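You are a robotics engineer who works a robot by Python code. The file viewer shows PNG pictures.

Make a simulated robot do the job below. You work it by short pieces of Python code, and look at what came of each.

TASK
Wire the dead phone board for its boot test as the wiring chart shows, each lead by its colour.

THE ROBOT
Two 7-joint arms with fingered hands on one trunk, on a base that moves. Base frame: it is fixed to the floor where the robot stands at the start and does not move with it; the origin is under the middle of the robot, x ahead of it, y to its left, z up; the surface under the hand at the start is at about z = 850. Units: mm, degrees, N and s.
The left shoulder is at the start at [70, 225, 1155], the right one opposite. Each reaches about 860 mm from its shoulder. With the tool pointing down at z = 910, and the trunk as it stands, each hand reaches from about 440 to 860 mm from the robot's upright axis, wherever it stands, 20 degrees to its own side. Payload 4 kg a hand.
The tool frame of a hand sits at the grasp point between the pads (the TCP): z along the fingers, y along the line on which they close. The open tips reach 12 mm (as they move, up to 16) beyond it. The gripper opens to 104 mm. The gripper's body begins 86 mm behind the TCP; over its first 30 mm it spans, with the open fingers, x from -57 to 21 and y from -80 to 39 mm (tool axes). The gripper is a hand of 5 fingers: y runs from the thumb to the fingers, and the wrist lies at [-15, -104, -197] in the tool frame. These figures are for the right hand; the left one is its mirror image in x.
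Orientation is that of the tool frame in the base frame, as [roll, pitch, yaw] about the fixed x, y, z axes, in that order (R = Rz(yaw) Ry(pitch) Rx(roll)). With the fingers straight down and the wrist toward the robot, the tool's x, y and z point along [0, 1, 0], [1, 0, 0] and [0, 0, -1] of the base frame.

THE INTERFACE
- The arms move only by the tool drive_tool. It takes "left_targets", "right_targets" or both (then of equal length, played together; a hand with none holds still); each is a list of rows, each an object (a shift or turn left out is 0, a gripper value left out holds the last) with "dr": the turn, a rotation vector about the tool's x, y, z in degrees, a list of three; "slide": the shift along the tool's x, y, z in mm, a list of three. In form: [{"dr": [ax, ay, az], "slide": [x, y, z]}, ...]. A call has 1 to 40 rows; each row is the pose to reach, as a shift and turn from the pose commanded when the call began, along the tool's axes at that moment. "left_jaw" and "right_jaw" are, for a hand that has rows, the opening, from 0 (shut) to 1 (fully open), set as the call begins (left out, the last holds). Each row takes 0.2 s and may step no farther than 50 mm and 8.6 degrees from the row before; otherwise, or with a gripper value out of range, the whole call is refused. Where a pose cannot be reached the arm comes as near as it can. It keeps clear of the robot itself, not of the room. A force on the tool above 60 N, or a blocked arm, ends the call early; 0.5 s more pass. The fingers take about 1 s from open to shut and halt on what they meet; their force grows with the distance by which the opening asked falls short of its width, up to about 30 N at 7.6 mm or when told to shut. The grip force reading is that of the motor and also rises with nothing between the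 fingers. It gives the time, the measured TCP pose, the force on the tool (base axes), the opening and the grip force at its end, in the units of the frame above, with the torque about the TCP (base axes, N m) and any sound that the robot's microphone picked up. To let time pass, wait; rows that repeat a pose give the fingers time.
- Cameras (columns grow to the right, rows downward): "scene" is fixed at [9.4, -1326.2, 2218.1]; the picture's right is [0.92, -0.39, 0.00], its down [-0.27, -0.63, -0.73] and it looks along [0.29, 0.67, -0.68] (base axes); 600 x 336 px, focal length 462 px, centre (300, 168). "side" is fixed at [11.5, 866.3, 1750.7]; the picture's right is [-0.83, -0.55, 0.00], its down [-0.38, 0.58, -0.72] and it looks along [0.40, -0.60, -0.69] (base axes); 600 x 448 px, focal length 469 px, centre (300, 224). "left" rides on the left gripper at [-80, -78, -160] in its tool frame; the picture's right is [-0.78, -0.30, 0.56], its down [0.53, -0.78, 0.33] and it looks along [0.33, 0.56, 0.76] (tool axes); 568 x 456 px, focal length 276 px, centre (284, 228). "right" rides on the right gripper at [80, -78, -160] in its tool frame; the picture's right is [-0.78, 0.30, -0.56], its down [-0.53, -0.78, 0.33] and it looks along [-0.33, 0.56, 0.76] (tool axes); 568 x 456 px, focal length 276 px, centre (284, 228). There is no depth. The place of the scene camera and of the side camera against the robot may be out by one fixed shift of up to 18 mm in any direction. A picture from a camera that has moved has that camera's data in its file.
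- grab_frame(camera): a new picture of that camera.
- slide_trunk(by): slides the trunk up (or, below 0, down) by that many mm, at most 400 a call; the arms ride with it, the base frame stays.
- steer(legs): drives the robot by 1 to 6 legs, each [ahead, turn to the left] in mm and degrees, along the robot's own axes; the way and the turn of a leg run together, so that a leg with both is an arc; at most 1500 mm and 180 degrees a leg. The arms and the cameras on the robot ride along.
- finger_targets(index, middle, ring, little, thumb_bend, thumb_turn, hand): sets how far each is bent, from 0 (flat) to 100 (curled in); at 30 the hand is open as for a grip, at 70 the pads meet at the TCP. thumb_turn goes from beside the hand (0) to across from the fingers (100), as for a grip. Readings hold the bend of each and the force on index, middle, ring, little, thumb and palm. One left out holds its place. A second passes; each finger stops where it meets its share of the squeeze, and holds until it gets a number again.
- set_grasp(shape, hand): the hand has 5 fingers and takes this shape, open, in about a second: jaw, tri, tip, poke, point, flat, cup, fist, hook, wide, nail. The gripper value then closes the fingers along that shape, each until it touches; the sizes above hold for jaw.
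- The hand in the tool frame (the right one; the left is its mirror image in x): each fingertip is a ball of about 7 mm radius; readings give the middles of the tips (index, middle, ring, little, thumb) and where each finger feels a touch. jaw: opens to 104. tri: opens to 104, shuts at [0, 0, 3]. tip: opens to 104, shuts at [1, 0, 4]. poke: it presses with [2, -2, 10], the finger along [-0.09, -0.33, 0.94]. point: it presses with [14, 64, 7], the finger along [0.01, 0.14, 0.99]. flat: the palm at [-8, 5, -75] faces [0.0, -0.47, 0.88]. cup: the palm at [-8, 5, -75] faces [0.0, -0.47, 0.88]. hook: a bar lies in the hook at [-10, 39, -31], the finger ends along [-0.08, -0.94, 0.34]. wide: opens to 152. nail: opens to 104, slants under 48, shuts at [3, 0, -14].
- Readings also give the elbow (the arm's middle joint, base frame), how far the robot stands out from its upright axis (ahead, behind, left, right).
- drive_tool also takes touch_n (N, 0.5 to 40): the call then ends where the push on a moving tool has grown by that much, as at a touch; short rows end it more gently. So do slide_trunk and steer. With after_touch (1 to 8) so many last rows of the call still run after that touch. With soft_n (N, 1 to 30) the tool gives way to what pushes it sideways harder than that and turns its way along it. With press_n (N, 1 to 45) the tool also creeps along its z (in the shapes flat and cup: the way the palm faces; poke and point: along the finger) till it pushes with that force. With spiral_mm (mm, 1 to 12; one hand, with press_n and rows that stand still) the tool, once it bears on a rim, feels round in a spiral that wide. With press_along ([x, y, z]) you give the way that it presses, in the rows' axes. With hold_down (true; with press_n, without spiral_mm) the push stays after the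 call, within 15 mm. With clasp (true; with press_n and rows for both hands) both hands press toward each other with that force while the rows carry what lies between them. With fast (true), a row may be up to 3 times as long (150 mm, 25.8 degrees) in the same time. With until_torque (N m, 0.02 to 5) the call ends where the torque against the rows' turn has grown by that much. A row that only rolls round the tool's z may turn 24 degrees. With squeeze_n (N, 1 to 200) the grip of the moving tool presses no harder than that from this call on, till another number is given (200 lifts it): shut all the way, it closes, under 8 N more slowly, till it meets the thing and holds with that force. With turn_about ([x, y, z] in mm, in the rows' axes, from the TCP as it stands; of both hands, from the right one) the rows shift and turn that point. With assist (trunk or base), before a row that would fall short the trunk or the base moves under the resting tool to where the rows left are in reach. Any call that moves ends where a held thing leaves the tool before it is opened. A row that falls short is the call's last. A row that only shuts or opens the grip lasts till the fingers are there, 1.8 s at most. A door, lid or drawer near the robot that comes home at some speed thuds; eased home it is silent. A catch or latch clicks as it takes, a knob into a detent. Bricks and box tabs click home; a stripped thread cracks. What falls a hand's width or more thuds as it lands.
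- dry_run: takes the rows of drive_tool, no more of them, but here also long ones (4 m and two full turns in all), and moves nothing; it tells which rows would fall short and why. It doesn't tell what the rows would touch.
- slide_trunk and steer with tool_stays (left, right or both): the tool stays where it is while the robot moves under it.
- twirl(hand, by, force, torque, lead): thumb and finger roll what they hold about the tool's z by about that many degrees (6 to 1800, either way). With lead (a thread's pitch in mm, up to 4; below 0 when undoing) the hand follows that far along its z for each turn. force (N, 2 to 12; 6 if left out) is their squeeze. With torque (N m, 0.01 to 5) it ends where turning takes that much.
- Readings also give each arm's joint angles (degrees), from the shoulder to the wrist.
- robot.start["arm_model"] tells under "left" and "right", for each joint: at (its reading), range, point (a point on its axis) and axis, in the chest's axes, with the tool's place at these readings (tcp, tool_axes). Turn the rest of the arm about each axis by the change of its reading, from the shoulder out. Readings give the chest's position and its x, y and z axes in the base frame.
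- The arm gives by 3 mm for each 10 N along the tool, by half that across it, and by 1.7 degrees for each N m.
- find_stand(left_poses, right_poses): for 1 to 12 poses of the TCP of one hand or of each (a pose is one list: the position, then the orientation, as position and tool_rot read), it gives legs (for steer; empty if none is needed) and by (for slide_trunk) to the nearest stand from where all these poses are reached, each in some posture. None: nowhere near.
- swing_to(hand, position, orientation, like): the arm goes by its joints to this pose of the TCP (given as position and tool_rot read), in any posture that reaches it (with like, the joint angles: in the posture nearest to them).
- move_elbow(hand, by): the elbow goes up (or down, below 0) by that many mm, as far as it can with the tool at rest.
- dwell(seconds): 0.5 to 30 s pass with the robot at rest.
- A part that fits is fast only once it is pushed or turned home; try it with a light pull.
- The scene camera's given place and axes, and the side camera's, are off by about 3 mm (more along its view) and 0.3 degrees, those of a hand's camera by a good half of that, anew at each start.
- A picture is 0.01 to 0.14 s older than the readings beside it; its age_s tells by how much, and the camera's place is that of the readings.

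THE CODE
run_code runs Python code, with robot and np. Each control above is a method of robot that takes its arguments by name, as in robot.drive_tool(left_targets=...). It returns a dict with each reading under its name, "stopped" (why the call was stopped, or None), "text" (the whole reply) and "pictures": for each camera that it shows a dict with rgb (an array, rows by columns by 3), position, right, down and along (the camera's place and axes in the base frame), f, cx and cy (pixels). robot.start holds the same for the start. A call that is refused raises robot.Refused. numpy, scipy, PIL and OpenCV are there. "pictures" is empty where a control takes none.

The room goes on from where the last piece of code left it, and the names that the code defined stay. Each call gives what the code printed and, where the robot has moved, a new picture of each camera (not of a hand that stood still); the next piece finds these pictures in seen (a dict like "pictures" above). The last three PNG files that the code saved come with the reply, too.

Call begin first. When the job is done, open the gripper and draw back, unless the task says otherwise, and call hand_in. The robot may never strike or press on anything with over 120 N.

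Request:
begin()

```text
The code runs in /workdir/runs/start0.
t: 0.0
left_position: [602.5, 196.2, 1201.3]
left_tool_rot: [-179.9, 0.0, 90.0]
left_wrist_force: [0.8, 0.6, 0.5]
left_moment: [-0.01, 0.02, 0.02]
left_finger_gap: 103.5
left_grip_force: 0.0
left_shape: jaw
left_bend: [30.0, 30.0, 30.0, 30.0, 30.0, 97.0]
left_finger forces: [0.0, 0.0, 0.0, 0.0, 0.0, 0.0]
left_fingertips: [[-6.5, 57.6, 3.1], [11.3, 59.4, 4.7], [27.1, 59.4, 0.0], [43.3, 56.9, -18.2], [0.6, -58.4, 1.9]]
left_joint angles: [91.3, 30.4, -44.7, 87.0, 56.3, -110.0, 38.1]
left_elbow: [361.1, 380.6, 1173.7]
right_position: [495.6, -321.4, 1194.6]
right_tool_rot: [-180.0, -0.1, 90.0]
right_wrist_force: [-0.2, 0.2, 0.2]
right_moment: [0.02, 0.02, -0.03]
right_finger_gap: 103.4
right_grip_force: 0.0
right_shape: jaw
right_bend: [30.0, 30.0, 30.0, 30.0, 30.0, 97.0]
right_finger forces: [0.0, 0.0, 0.0, 0.1, 0.0, 0.0]
right_fingertips: [[5.9, 58.5, 4.0], [-10.1, 58.7, 3.8], [-28.1, 59.5, 0.1], [-43.2, 56.9, -18.6], [-0.3, -59.0, 1.6]]
right_joint angles: [86.5, 57.0, -37.5, 106.6, -106.3, 111.2, -143.3]
right_elbow: [260.2, -495.0, 1156.6]
trunk travel left (down, up): [-650.0, 290.0]
robot x, y, heading: [0.0, 1.6, -0.1]
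stands out: [678.0, 270.0, 461.0, 575.0]
chest position: [1.0, 0.5, 1154.0]
chest axes: [[1.0, 0.0, -0.0002], [0.0, 1.0, 0.0001], [0.0002, -0.0001, 1.0]]
at 0 s; pictures: scene, right, left, side
```

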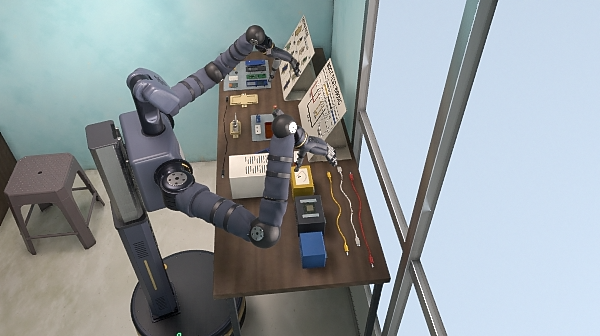

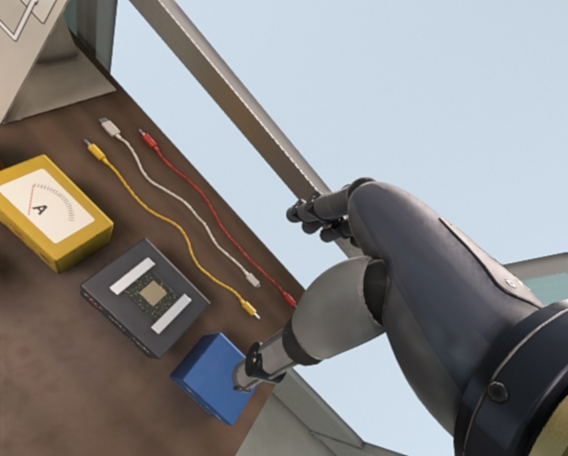

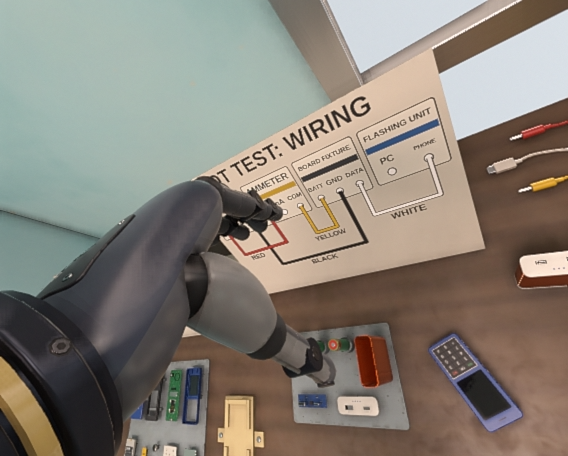

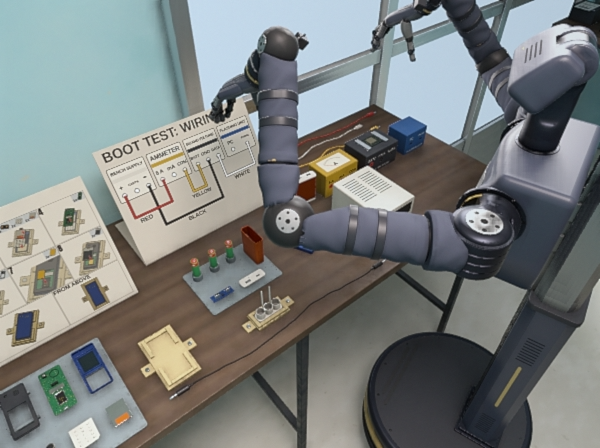

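```python
from PIL import Image
import numpy as np
P=robot.start['pictures']
for k,v in P.items():
    print(k,{a:(np.round(b,3).tolist() if a!='rgb' else b.shape) for a,b in v.items()})
def save(p,name,box=None,s=3):
    im=Image.fromarray(np.asarray(p['rgb']).astype(np.uint8))
    if box: im=im.crop(box)
    im=im.resize((int(im.width*s),int(im.height*s)),Image.LANCZOS); im.save(name)
save(P['side'],'a.png',(60,80,460,320),3.5)
save(P['scene'],'b.png',(200,0,420,310),4)
save(P['left'],'c.png',None,2)
print(robot.start.keys()); print(robot.start['arm_model'])
```

```text
scene {'position': [9.4, -1326.2, 2218.1], 'right': [0.92, -0.393, 0.0], 'down': [-0.269, -0.63, -0.729], 'along': [0.286, 0.67, -0.684], 'f': 461.6, 'cx': 300.0, 'cy': 168.0, 'age_s': 0.064, 'rgb': (336, 600, 3)}
right {'position': [418.2, -241.2, 1355.3], 'right': [0.297, -0.776, 0.556], 'down': [-0.777, -0.535, -0.332], 'along': [0.556, -0.334, -0.761], 'f': 276.4, 'cx': 284.0, 'cy': 228.0, 'age_s': 0.039, 'rgb': (456, 568, 3)}
left {'position': [524.8, 116.0, 1361.7], 'right': [-0.296, -0.776, -0.557], 'down': [-0.777, 0.535, -0.333], 'along': [0.556, 0.334, -0.761], 'f': 276.4, 'cx': 284.0, 'cy': 228.0, 'age_s': 0.049, 'rgb': (456, 568, 3)}
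side {'position': [11.5, 866.3, 1750.7], 'right': [-0.833, -0.553, 0.0], 'down': [-0.382, 0.575, -0.723], 'along': [0.4, -0.603, -0.69], 'f': 468.9, 'cx': 300.0, 'cy': 224.0, 'age_s': 0.112, 'rgb': (448, 600, 3)}
dict_keys(['stopped', 'text', 't', 'left_position', 'left_tool_rot', 'left_wrist_force', 'left_moment', 'left_finger_gap', 'left_grip_force', 'left_shape', 'left_bend', 'left_finger forces', 'left_fingertips', 'left_joint angles', 'left_elbow', 'right_position', 'right_tool_rot', 'right_wrist_force', 'right_moment', 'right_finger_gap', 'right_grip_force', 'right_shape', 'right_bend', 'right_finger forces', 'right_fingertips', 'right_joint angles', 'right_elbow', 'trunk travel left (down, up)', 'robot x, y, heading', 'stands out', 'chest position', 'chest axes', 'pictures', 'arm_model'])
{'left': {'at': [91.31, 30.41, -44.75, 87.01, 56.27, -110.01, 38.12], 'range': [[-66.0, 170.0], [-23.0, 147.0], [-147.0, 147.0], [2.0, 144.0], [-164.0, 164.0], [-115.0, 115.0], [-172.0, 172.0]], 'point': [[69.8, 155.1, 0.1], [69.8, 225.1, 0.1], [155.1, 275.2, 2.0], [361.1, 379.9, 21.0], [416.1, 333.2, 91.9], [497.1, 210.9, 243.3], [530.2, 210.9, 199.4]], 'axis': [[0.0, -1.0, 0.0001], [-0.023, 0.0001, 0.9997], [-0.8622, -0.5061, -0.0198], [0.3756, -0.6126, -0.6955], [-0.3844, 0.5798, -0.7183], [-0.4928, -0.7869, -0.3714], [-0.6019, 0.0, 0.7986]], 'slides': [False, False, False, False, False, False, False], 'tcp': [601.6, 195.9, 46.1], 'tool_axes': [[-0.0002, 1.0, -0.0001], [1.0, 0.0002, 0.0001], [0.0001, -0.0001, -1.0]]}, 'right': {'at': [86.52, 56.96, -37.47, 106.6, -106.31, 111.25, -143.29], 'range': [[-66.0, 170.0], [-23.0, 147.0], [-147.0, 147.0], [2.0, 144.0], [-164.0, 164.0], [-115.0, 115.0], [-172.0, 172.0]], 'point': [[69.8, -154.9, 0.1], [69.8, -224.9, 0.1], [123.6, -307.9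, -3.2], [260.5, -494.9, 4.5], [311.7, -453.8, 81.5], [391.4, -336.3, 237.3], [424.5, -336.3, 193.4]], 'axis': [[0.0, -1.0, 0.0001], [-0.0605, -0.0001, -0.9982], [0.5442, -0.8383, -0.0329], [-0.6273, -0.4327, 0.6475], [0.3784, 0.5574, 0.739], [-0.4771, 0.8016, -0.3603], [0.6021, -0.0004, -0.7984]], 'slides': [False, False, False, False, False, False, False], 'tcp': [496.0, -321.4, 40.1], 'tool_axes': [[0.0002, 1.0, -0.0004], [1.0, -0.0002, 0.0004], [0.0004, -0.0004, -1.0]]}}
at 0 s; pictures: a.png, b.png, c.png
```

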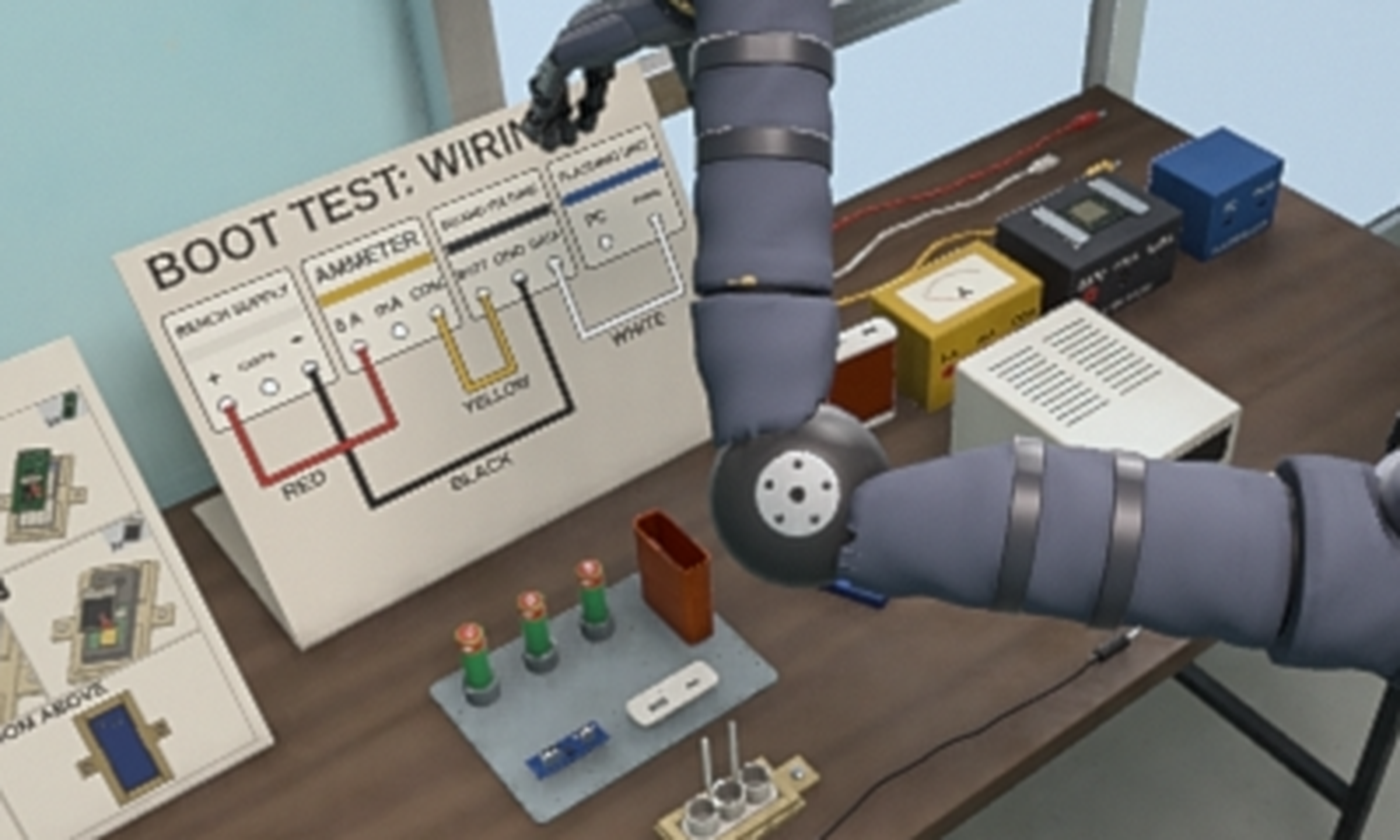

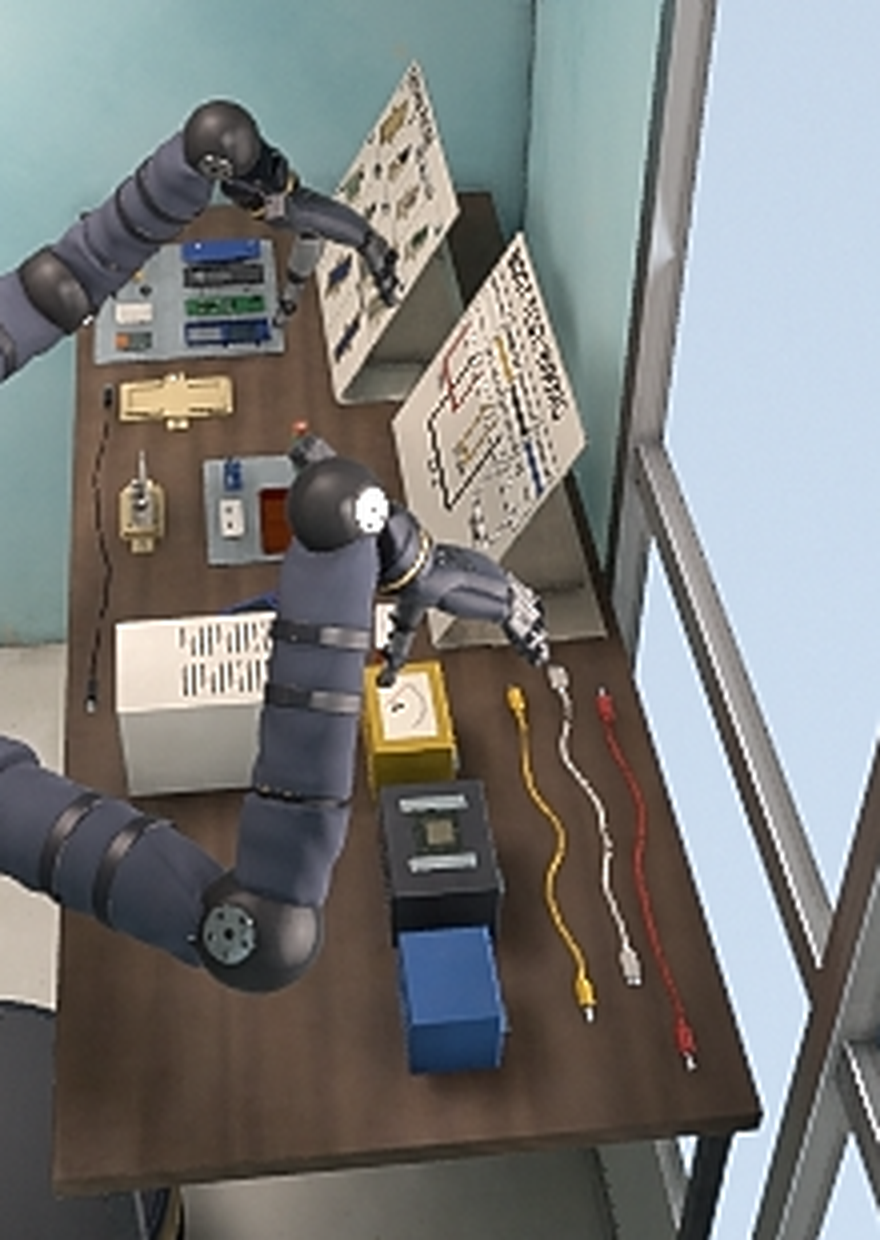

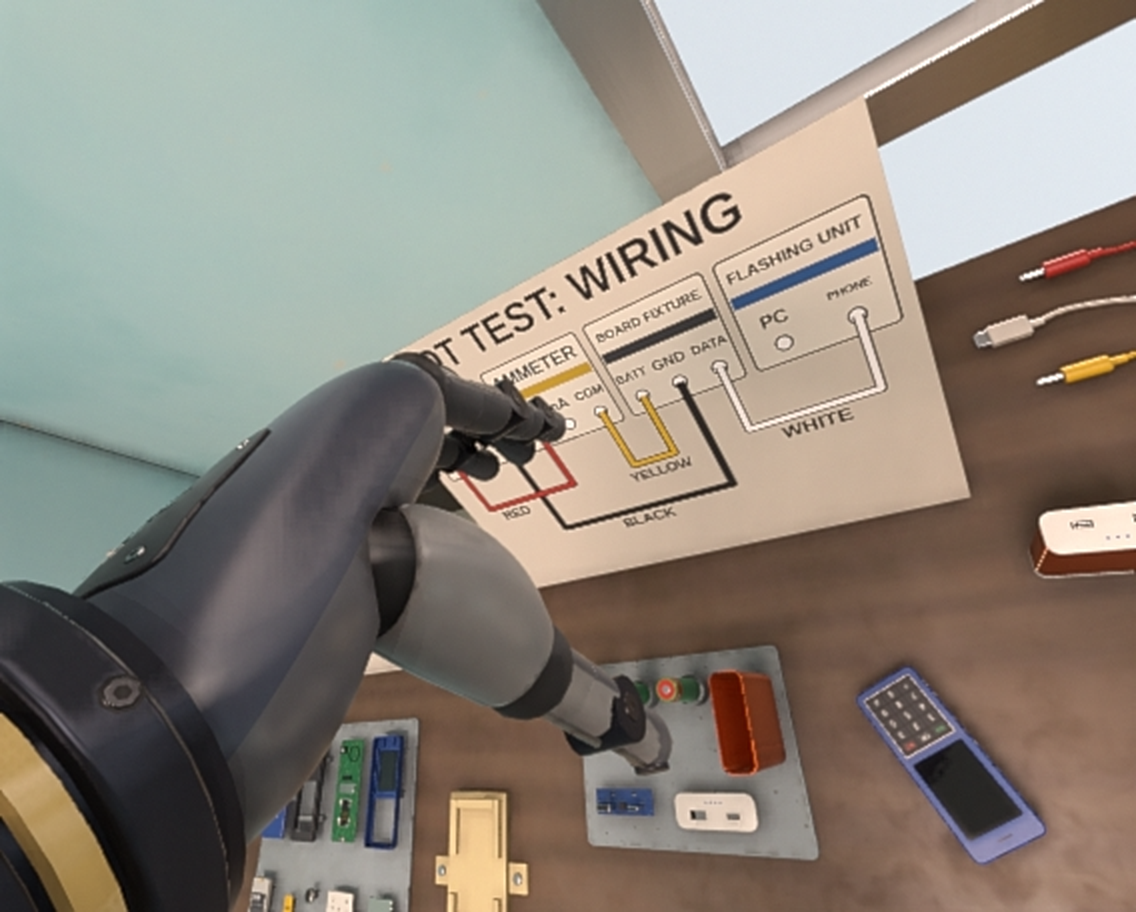

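```python
import numpy as np, cv2, pickle
from scipy.spatial.transform import Rotation as Rot
np.set_printoptions(precision=1,suppress=True)
def ray(p,u,v):
    d=np.array(p['along'])+np.array(p['right'])*(u-p['cx'])/p['f']+np.array(p['down'])*(v-p['cy'])/p['f']
    return np.array(p['position'],float),d/np.linalg.norm(d)
def onz(p,u,v,z):
    o,d=ray(p,u,v); return o+d*(z-o[2])/d[2]
def onplane(p,u,v,pt,n):
    o,d=ray(p,u,v); n=np.array(n,float); return o+d*np.dot(np.array(pt)-o,n)/np.dot(d,n)
def proj(p,X):
    X=np.array(X,float)-np.array(p['position'])
    z=X@np.array(p['along'])
    return np.stack([p['cx']+p['f']*(X@np.array(p['right']))/z,p['cy']+p['f']*(X@np.array(p['down']))/z],-1)
def tri(*obs):
    A=np.zeros((3,3));b=np.zeros(3);rs=[]
    for p,u,v in obs:
        o,d=ray(p,u,v);M=np.eye(3)-np.outer(d,d);A+=M;b+=M@o;rs.append((o,M))
    X=np.linalg.solve(A,b)
    return X,[round(float(np.linalg.norm(M@(X-o))),2) for o,M in rs]
S=P['scene'];D=P['side'];R0=P['right'];L0=P['left']
def sc(x,y): return (200+x/4,y/4)
for n,(x,y),z in [('table fr',(55,1185),850),('table br',(760,1110),850),('table fl',(95,215),850),('blk1',(92,705),855),('blk2',(108,390),855),('y1',(513,685),855),('y2',(588,1015),855),('w1',(556,665),855),('w2',(632,985),855),('r1',(603,690),855),('r2',(690,1065),855),('supply bottom fr',(130,795),850),('blue b f',(412,1072),850),('blue b b',(500,1068),850),('chart br',(432,645),850),('chart back',(605,638),850)]:
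    print(n,onz(S,*sc(x,y),z))
for n,(u,v) in [('y1',(87,142)),('y2',(260,319)),('w1',(101,119)),('w2',(260,286)),('r1',(140,130))]:
    print(n,onz(R0,u,v,855))
save(P['right'],'a.png',(0,80,330,440),3.5)
save(P['side'],'b.png',(280,90,500,290),5)
```

```text
table fr [  70.6 -448.7  850. ]
table br [ 650.5 -616.8  850. ]
table fl [ 554.4 1092.6  850. ]
blk1 [259.5  90.1 855. ]
blk2 [441.7 644.7 855. ]
y1 [682.6 -57.2 855. ]
y2 [ 557.9 -472.4  855. ]
w1 [739.  -47.1 855. ]
w2 [ 610.3 -458.4  855. ]
r1 [ 767.6 -101.9  855. ]
r2 [ 615.7 -555.4  855. ]
supply bottom fr [259.1 -46.  850. ]
blue b f [ 389.4 -463.   850. ]
blue b b [ 462.3 -489.6  850. ]
chart br [630.8  40.  850. ]
chart back [811.1 -24.5 850. ]
y1 [696.1 -58.  855. ]
y2 [ 567.5 -482.   855. ]
w1 [751.6 -45.2 855. ]
w2 [ 627.  -456.5  855. ]
r1 [ 780.8 -101.6  855. ]
at 0 s; pictures: a.png, b.png
```

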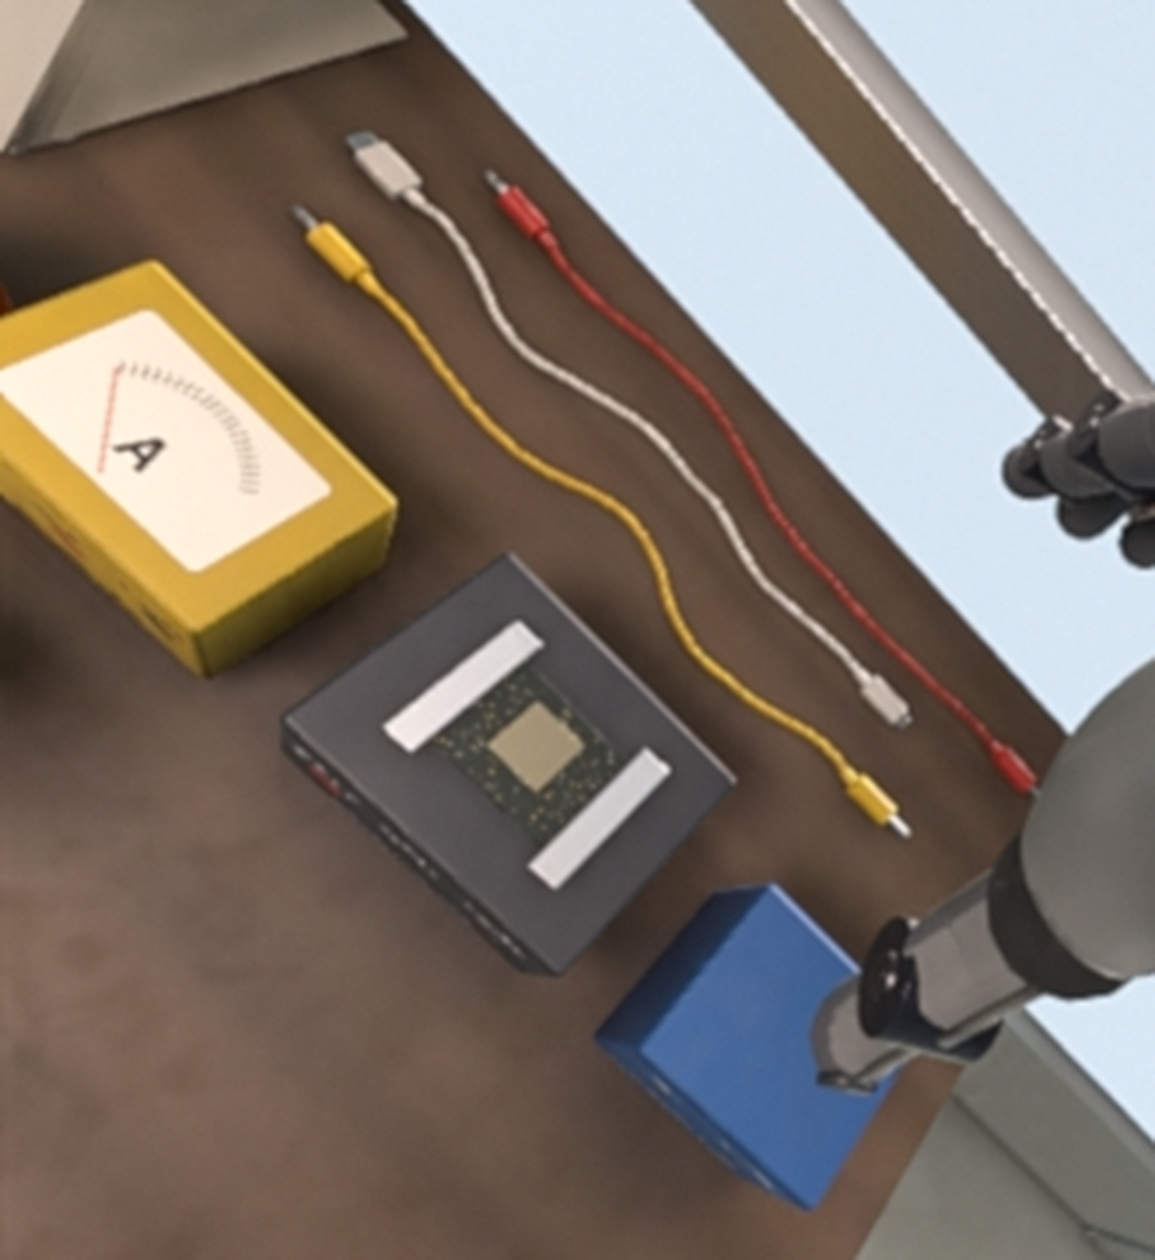

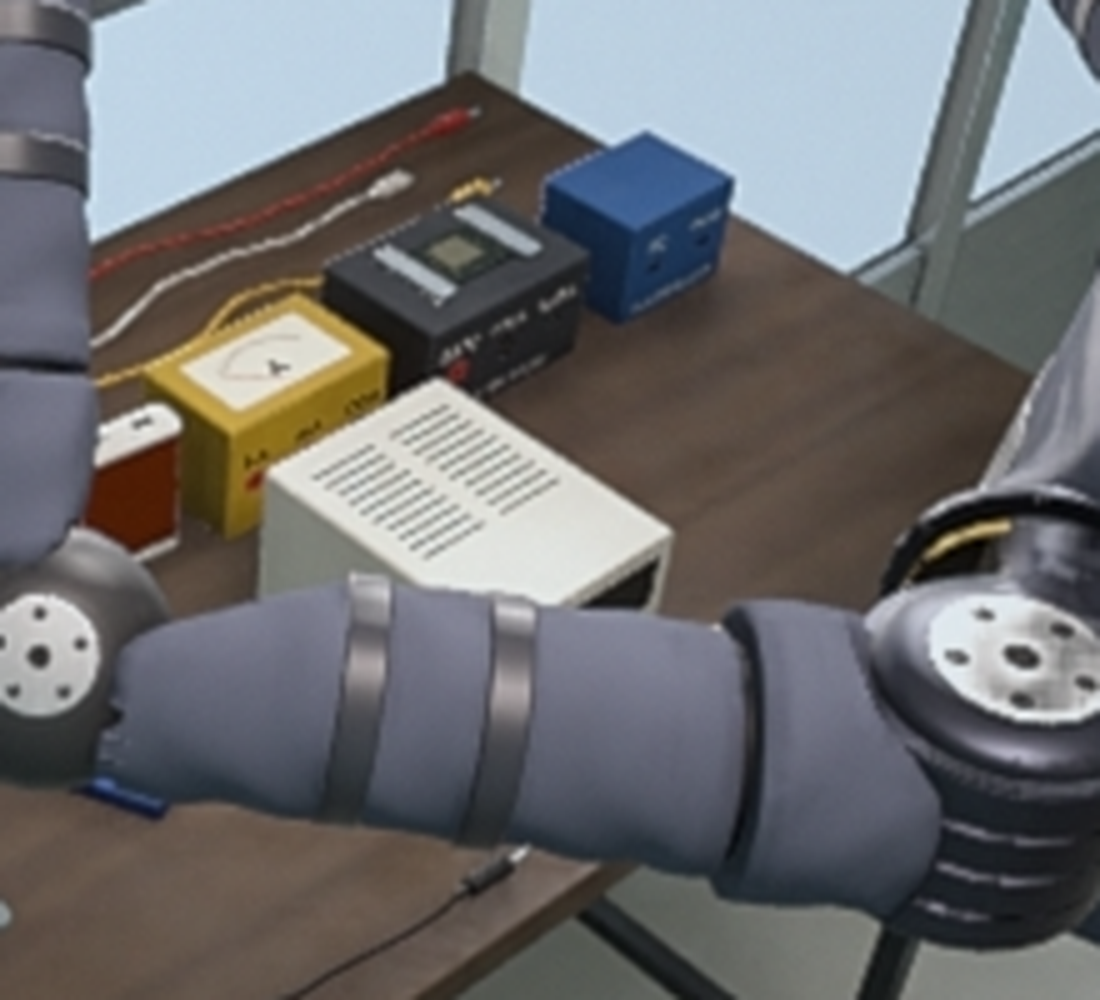

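```python
for n,(u,v) in [('stool1',(35,252)),('stool2',(90,248)),('stool3',(101,205)),('base l',(132,310)),('base top',(190,250)),('wall1',(100,170)),('wall2',(215,160)),('wall0',(0,215))]:
    print(n,onz(S,u,v,0))
AM=robot.start['arm_model']
def fk(hand,q):
    m=AM[hand]; R=np.eye(3); t=np.zeros(3); pts=[]
    for i in range(7):
        a=np.array(m['axis'][i]);a=a/np.linalg.norm(a); p=np.array(m['point'][i])
        pts.append(R@p+t)
        Ri=Rot.from_rotvec(a*np.radians(q[i]-m['at'][i])).as_matrix()
        t=R@(p-Ri@p)+t; R=R@Ri
    return R@np.array(m['tcp'])+t, R@np.array(m['tool_axes']).T, np.array(pts)
for h in ['left','right']:
    print(fk(h,[0,0,0,0,0,0,0]))
save(P['scene'],'a.png',None,2.2)
save(P['side'],'b.png',None,2.2)
```

```text
stool1 [-779.6  794.6    0. ]
stool2 [-479.7  698.1    0. ]
stool3 [-384.2 1030.3    0. ]
base l [-310.8  186.4    0. ]
base top [ 62. 451.   0.]
wall1 [-356.5 1376.4    0. ]
wall2 [ 410.5 1162.1    0. ]
wall0 [-981.3 1192.5    0. ]
(array([  34.6,  210. , -860.2]), array([[-0. ,  0.8, -0.6],
       [ 1. , -0. , -0. ],
       [-0. , -0.6, -0.8]]), array([[  69.8,  155.1,    0.1],
       [  69.8,  225.1,    0.1],
       [  69.8,  225.1,  -98.9],
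       [  89.9,  225.1, -329.8],
       [  69.9,  225.1, -429. ],
       [  69.9,  225. , -639.8],
       [  69.9,  225. , -694.8]]))
(array([  34.7, -210.1, -860.3]), array([[ 0. ,  0.8, -0.6],
       [ 1. , -0. , -0. ],
       [-0. , -0.6, -0.8]]), array([[  69.8, -154.9,    0.1],
       [  69.8, -224.9,    0.1],
       [  69.8, -225. ,  -98.9],
       [  89.9, -225. , -329.9],
       [  69.9, -225. , -429.1],
       [  69.8, -225. , -639.8],
       [  69.8, -225. , -694.8]]))
at 0 s; pictures: a.png, b.png
```

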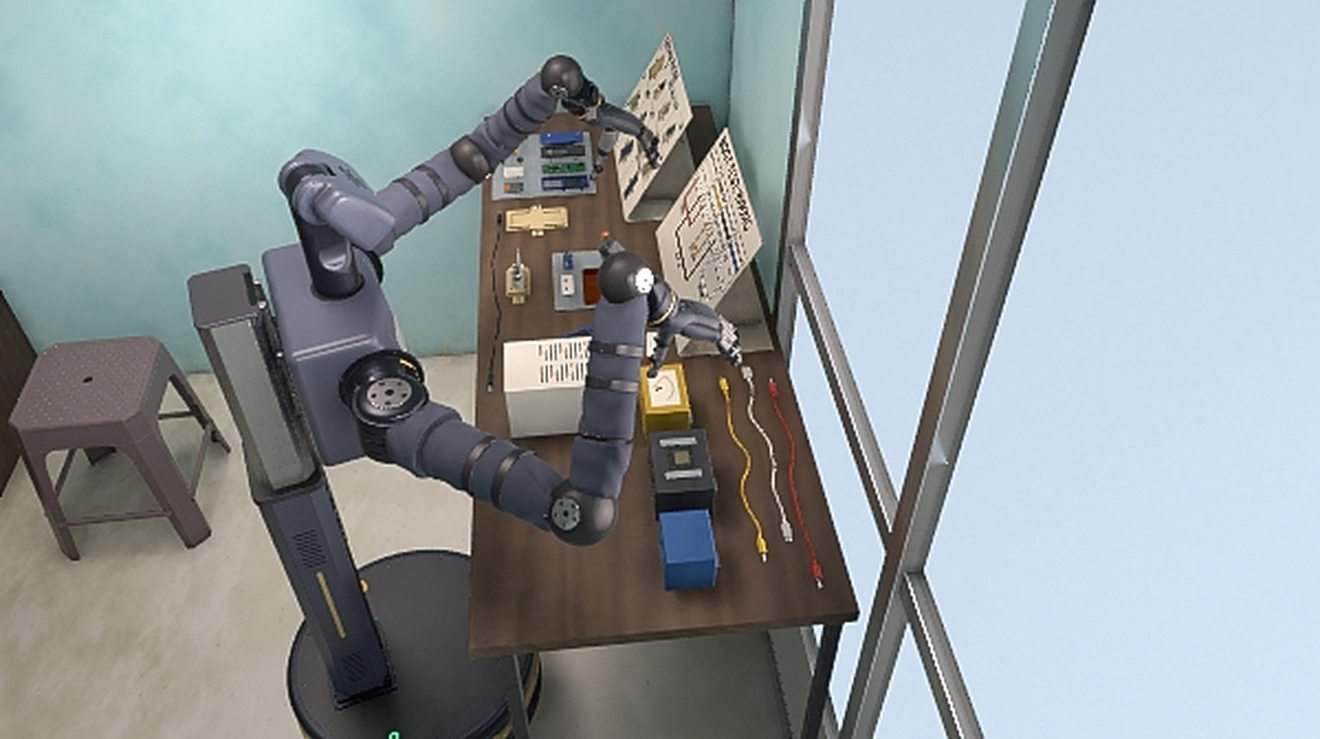

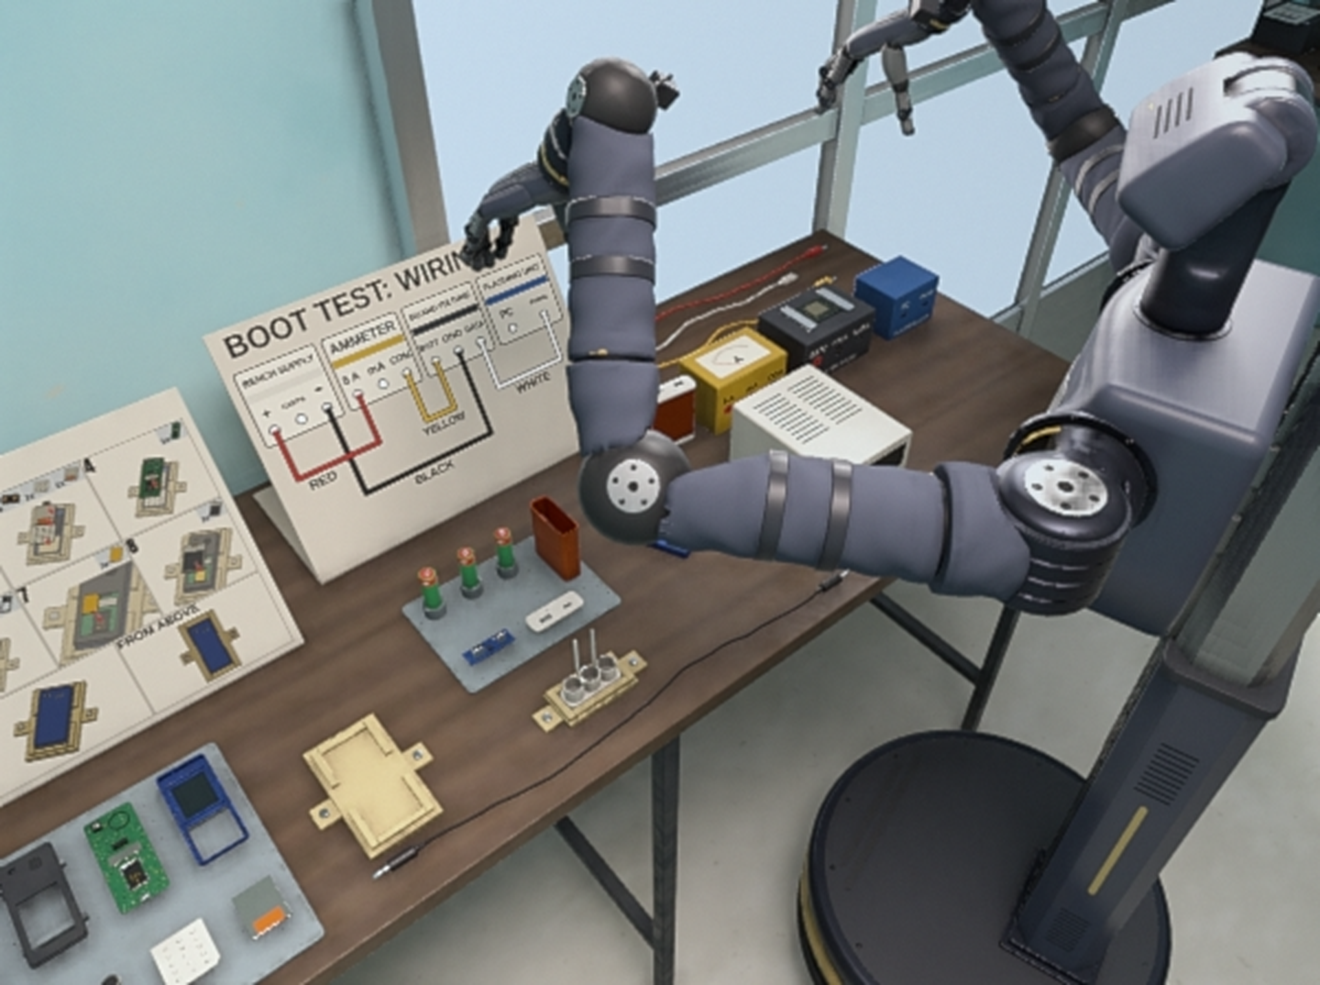

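```python
r=robot.steer(legs=[[-300,0],[0,-17]])
print(r['text'])
```

```text
t: 3.4
left_position: [337.3, 8.0, 1200.3]
left_tool_rot: [-179.9, 0.0, 72.7]
left_wrist_force: [0.2, 0.4, -0.3]
left_moment: [0.0, 0.01, 0.0]
left_finger_gap: 103.5
left_grip_force: 0.2
left_shape: jaw
left_bend: [30.0, 30.0, 30.0, 30.0, 30.0, 97.0]
left_finger forces: [0.0, 0.0, 0.1, 0.0, 0.0, 0.0]
left_fingertips: [[-6.5, 57.6, 3.1], [11.3, 59.4, 4.7], [27.1, 59.4, 0.0], [43.3, 56.9, -18.2], [0.6, -58.4, 1.9]]
left_joint angles: [91.3, 30.4, -44.7, 86.9, 56.2, -110.0, 38.0]
left_elbow: [163.1, 253.0, 1177.7]
right_position: [81.3, -455.4, 1194.4]
right_tool_rot: [-180.0, 0.1, 72.8]
right_wrist_force: [-0.6, 0.2, -0.7]
right_moment: [0.0, 0.0, 0.03]
right_finger_gap: 103.4
right_grip_force: 0.1
right_shape: jaw
right_bend: [30.0, 30.0, 30.0, 30.0, 30.0, 97.0]
right_finger forces: [0.1, 0.0, 0.0, 0.1, 0.0, 0.1]
right_fingertips: [[5.9, 58.5, 4.0], [-10.1, 58.7, 3.8], [-28.1, 59.5, 0.1], [-43.2, 56.9, -18.6], [-0.3, -59.0, 1.6]]
right_joint angles: [86.5, 56.9, -37.5, 106.6, -106.3, 111.2, -143.3]
right_elbow: [-193.1, -549.1, 1161.9]
trunk travel left (down, up): [-650.0, 290.0]
robot x, y, heading: [-296.3, 4.6, -17.3]
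stands out: [678.0, 270.0, 460.0, 576.0]
chest position: [-296.6, -0.8, 1154.7]
chest axes: [[0.9546, -0.298, 0.0], [0.298, 0.9546, 0.0007], [-0.0002, -0.0007, 1.0]]
at 3 s; pictures: scene, right, left, side
```

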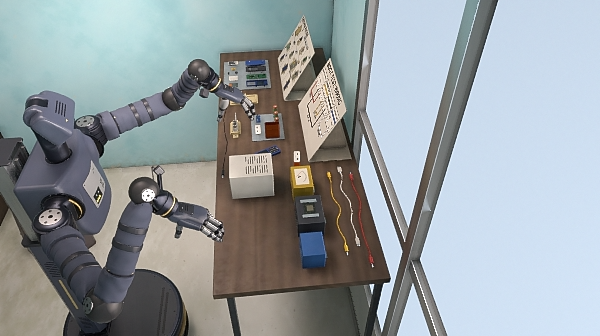

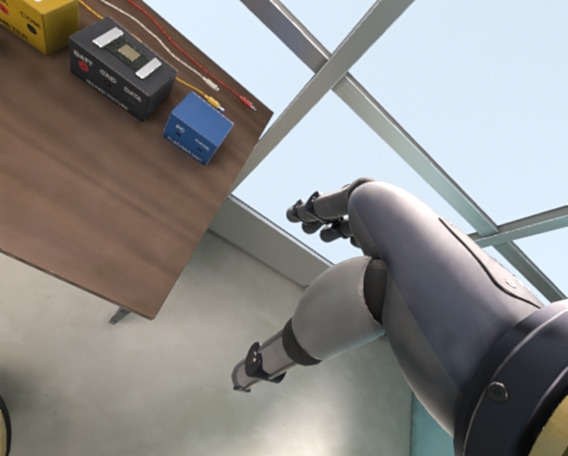

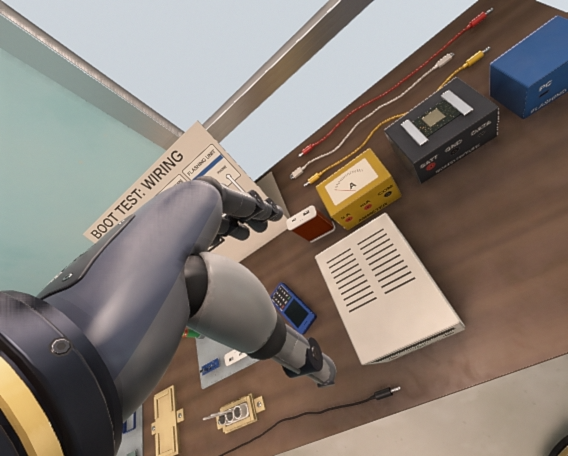

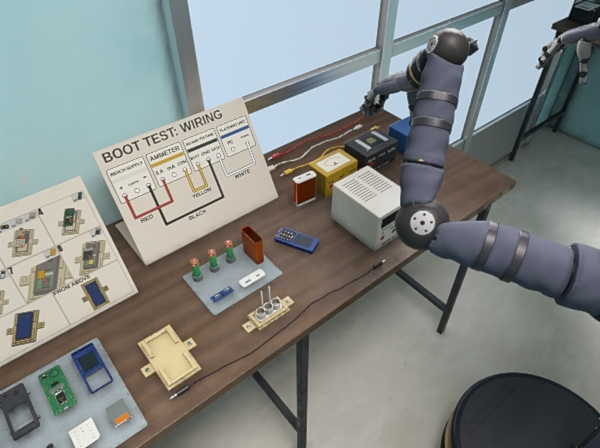

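```python
ANG=-17.3
RT=Rot.from_euler('z',ANG,degrees=True).as_matrix()  # T->base
def T(p):
    q=dict(p)
    for k in ['position','right','down','along']: q[k]=RT.T@np.array(p[k],float)
    q['rgb']=np.asarray(p['rgb']).astype(np.uint8)
    return q
LOG={}
def keep(name,cam=None):
    if cam: LOG[name]=T(seen[cam]); return LOG[name]
    for c in seen: LOG[name+'_'+c]=T(seen[c])
for c in P: LOG['s0_'+c]=T(P[c])
keep('s1')
def rect(p,o,ax,ay,w,h,s,grid=None,name=None,interp=cv2.INTER_CUBIC):
    # plane picture: pixel (i,j) = o + ax*i/s + ay*j/s
    o=np.array(o,float);ax=np.array(ax,float);ay=np.array(ay,float)
    I,J=np.meshgrid(np.arange(int(w*s))/s,np.arange(int(h*s))/s)
    X=o+I[...,None]*ax+J[...,None]*ay
    uv=proj(p,X).astype(np.float32)
    front=((X-p['position'])@p['along'])>1
    uv[~front]=-100
    im=cv2.remap(p['rgb'],uv[...,0]-PIXOFF,uv[...,1]-PIXOFF,interp)
    return im
PIXOFF=0.5
def top(p,x0,x1,y0,y1,z,s,g=50,gain=1.0):
    # up = +X, left = +Y
    im=rect(p,[x1,y1,z],[0,-1,0],[-1,0,0],y1-y0,x1-x0,s)
    im=np.clip(255*(im/255.)**(1/gain),0,255).astype(np.uint8)
    if g:
        ov=im.copy()
        for x in np.arange(np.ceil(x0/g)*g,x1,g):
            j=int(round((x1-x)*s)); cv2.line(ov,(0,j),(im.shape[1],j),(0,255,255),1)
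        for y in np.arange(np.ceil(y0/g)*g,y1,g):
            i=int(round((y1-y)*s)); cv2.line(ov,(i,0),(i,im.shape[0]),(0,255,255),1)
        im=cv2.addWeighted(ov,0.3,im,0.7,0)
        for x in np.arange(np.ceil(x0/g)*g,x1,g):
            j=int(round((x1-x)*s)); cv2.putText(im,'%g'%x,(2,j-2),0,0.4,(0,255,255),1)
        for y in np.arange(np.ceil(y0/g)*g,y1,g):
            i=int(round((y1-y)*s)); cv2.putText(im,'%g'%y,(i+2,12),0,0.4,(0,255,255),1)
    return im
def sv(im,name): Image.fromarray(im).save(name)
sv(top(LOG['s1_left'],150,850,-450,800,850,1.2),'a.png')
sv(top(LOG['s1_scene'],150,850,-450,800,850,1.2),'b.png')
sv(top(LOG['s1_side'],150,850,-450,800,850,1.2),'c.png')
```

```text
at 3 s; pictures: a.png, b.png, c.png
```

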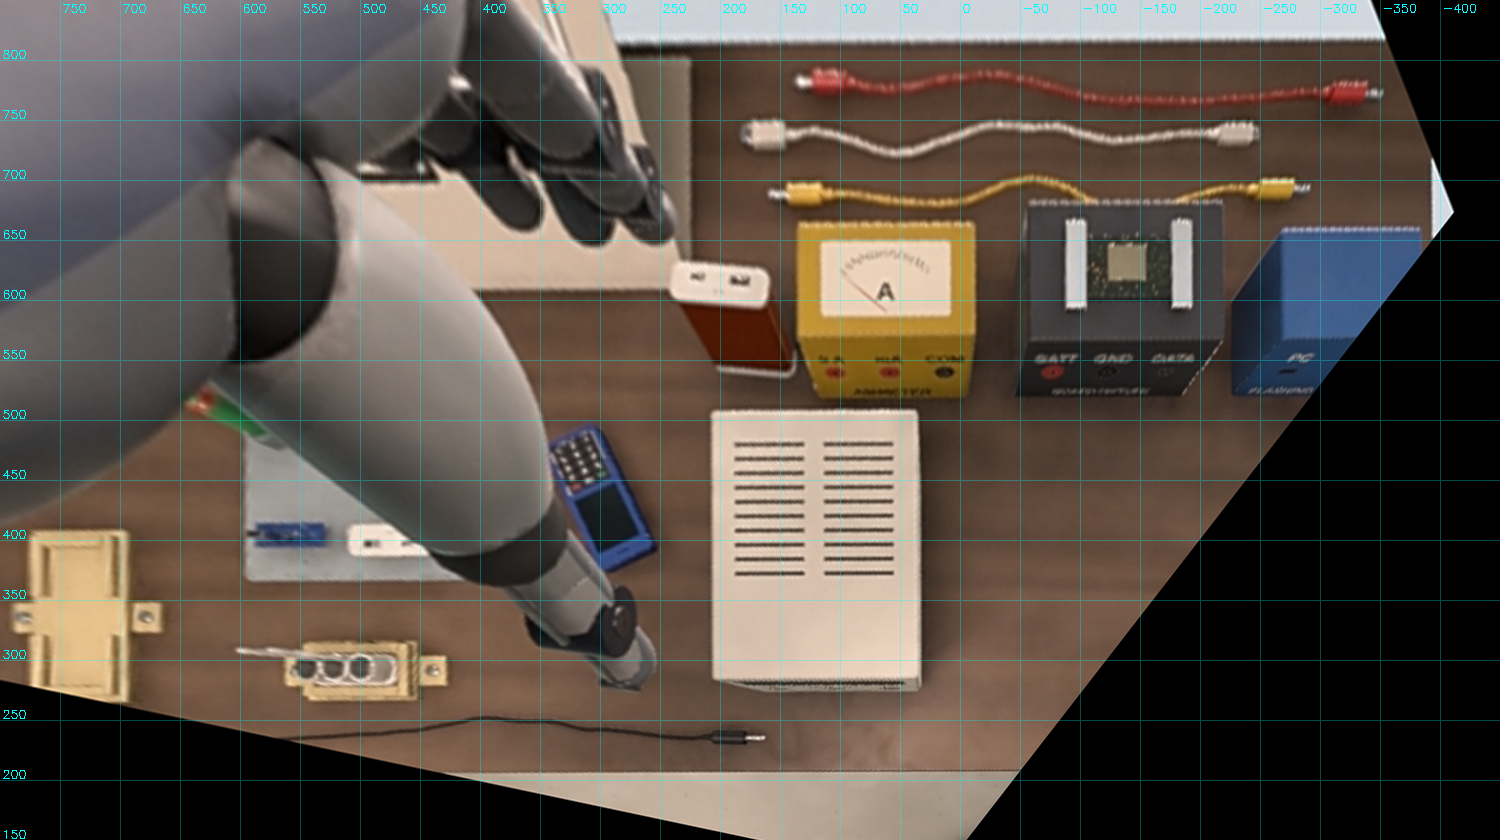

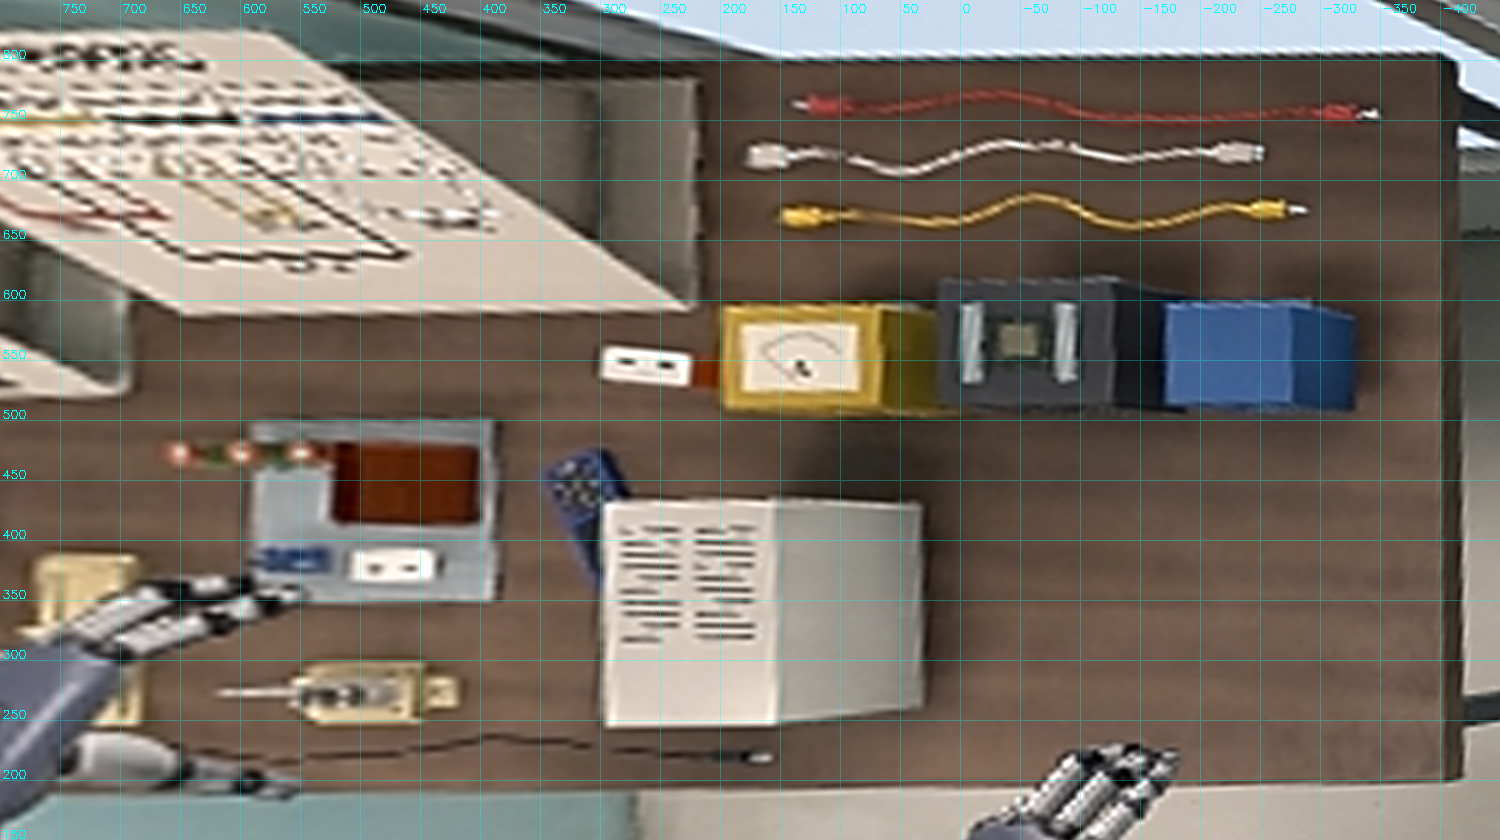

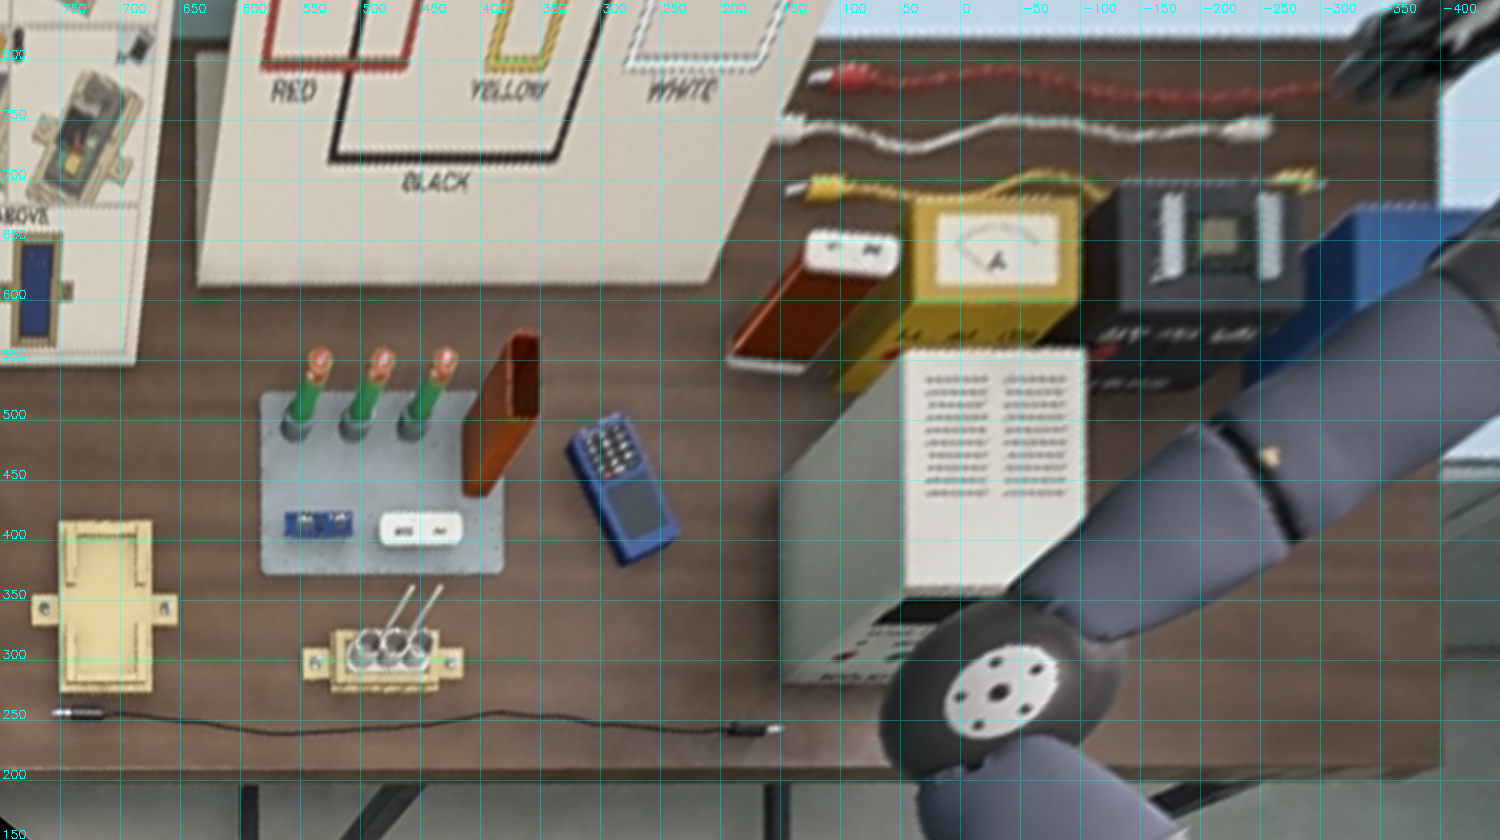

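```python
ST={'r':r}
def upd(r):
    ST['r']=r; return r
def pose(hand,r=None):
    r=r or ST['r']
    return RT.T@np.array(r[hand+'_position']), RT.T@Rot.from_euler('xyz',r[hand+'_tool_rot'],degrees=True).as_matrix()
def show(hand,r=None,tips=False):
    r=r or ST['r']; p,R=pose(hand,r)
    print(hand,'t',r['t'],'pos',p,'x',np.round(R[:,0],3).tolist(),'z',np.round(R[:,2],3).tolist(),'F',RT.T@np.array(r[hand+'_wrist_force']),'gap',r[hand+'_finger_gap'],'grip',r[hand+'_grip_force'],'stop',r['stopped'])
    print('   q',r[hand+'_joint angles'],'elbow',RT.T@np.array(r[hand+'_elbow']))
    if tips: print('   tips',r[hand+'_fingertips'],'bend',r[hand+'_bend'],'ff',r[hand+'_finger forces'])
Z={'dr':[0,0,0],'slide':[0,0,0]}
def jaw(hand,v,n=1,**k):
    return upd(robot.drive_tool(**{hand+'_targets':[Z]*n,hand+'_jaw':v},**k))
for sh in ['tri','tip','nail']:
    upd(robot.set_grasp(shape=sh,hand='right')); print(sh); show('right',tips=True)
    for v in [0.4,0.25,0.1,0]:
        r=jaw('right',v); print(v,r['right_finger_gap'],r['right_fingertips'],r['right_bend'])
        LOG['shape_%s_%g'%(sh,v)]=T(r['pictures']['right'])
print(r['text'])
ims=[np.hstack([LOG['shape_%s_%g'%(sh,v)]['rgb'][130:430,200:500] for v in [0.4,0.25,0.1,0]]) for sh in ['tri','tip','nail']]
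sv(np.vstack(ims),'a.png')
```

```text
tri
right t 4.3 pos [ 213.2 -410.1 1194.6] x [-0.0, 1.0, -0.002] z [-0.0, -0.002, -1.0] F [-0.4 -0.3  0. ] gap 102.0 grip 0.0 stop None
   q [86.5, 57.0, -37.5, 106.6, -106.3, 111.2, -143.2] elbow [ -21.1 -581.7 1161.9]
   tips [[9.3, 57.7, 3.7], [-8.9, 59.3, 3.7], [-25.2, -6.8, -52.4], [-36.9, -8.9, -57.1], [-0.3, -59.0, 1.6]] bend [31.0, 30.0, 93.0, 93.0, 30.0, 97.0] ff [0.0, 0.0, 0.0, 0.1, 0.0, 0.1]
0.4 39.9 [[8.7, 25.1, 3.6], [-8.1, 25.7, 3.8], [-25.3, -6.4, -56.0], [-35.9, -7.8, -61.9], [0.6, -25.9, 2.0]] [56.0, 56.0, 95.0, 96.0, 55.0, 100.0]
Traceback (most recent call last):
  File "code6", line 20, in <module>
    LOG['shape_%s_%g'%(sh,v)]=T(r['pictures']['right'])
                                ~~~~~~~~~~~~~^^^^^^^^^
KeyError: 'right'
at 6 s; pictures: scene, right, side
```

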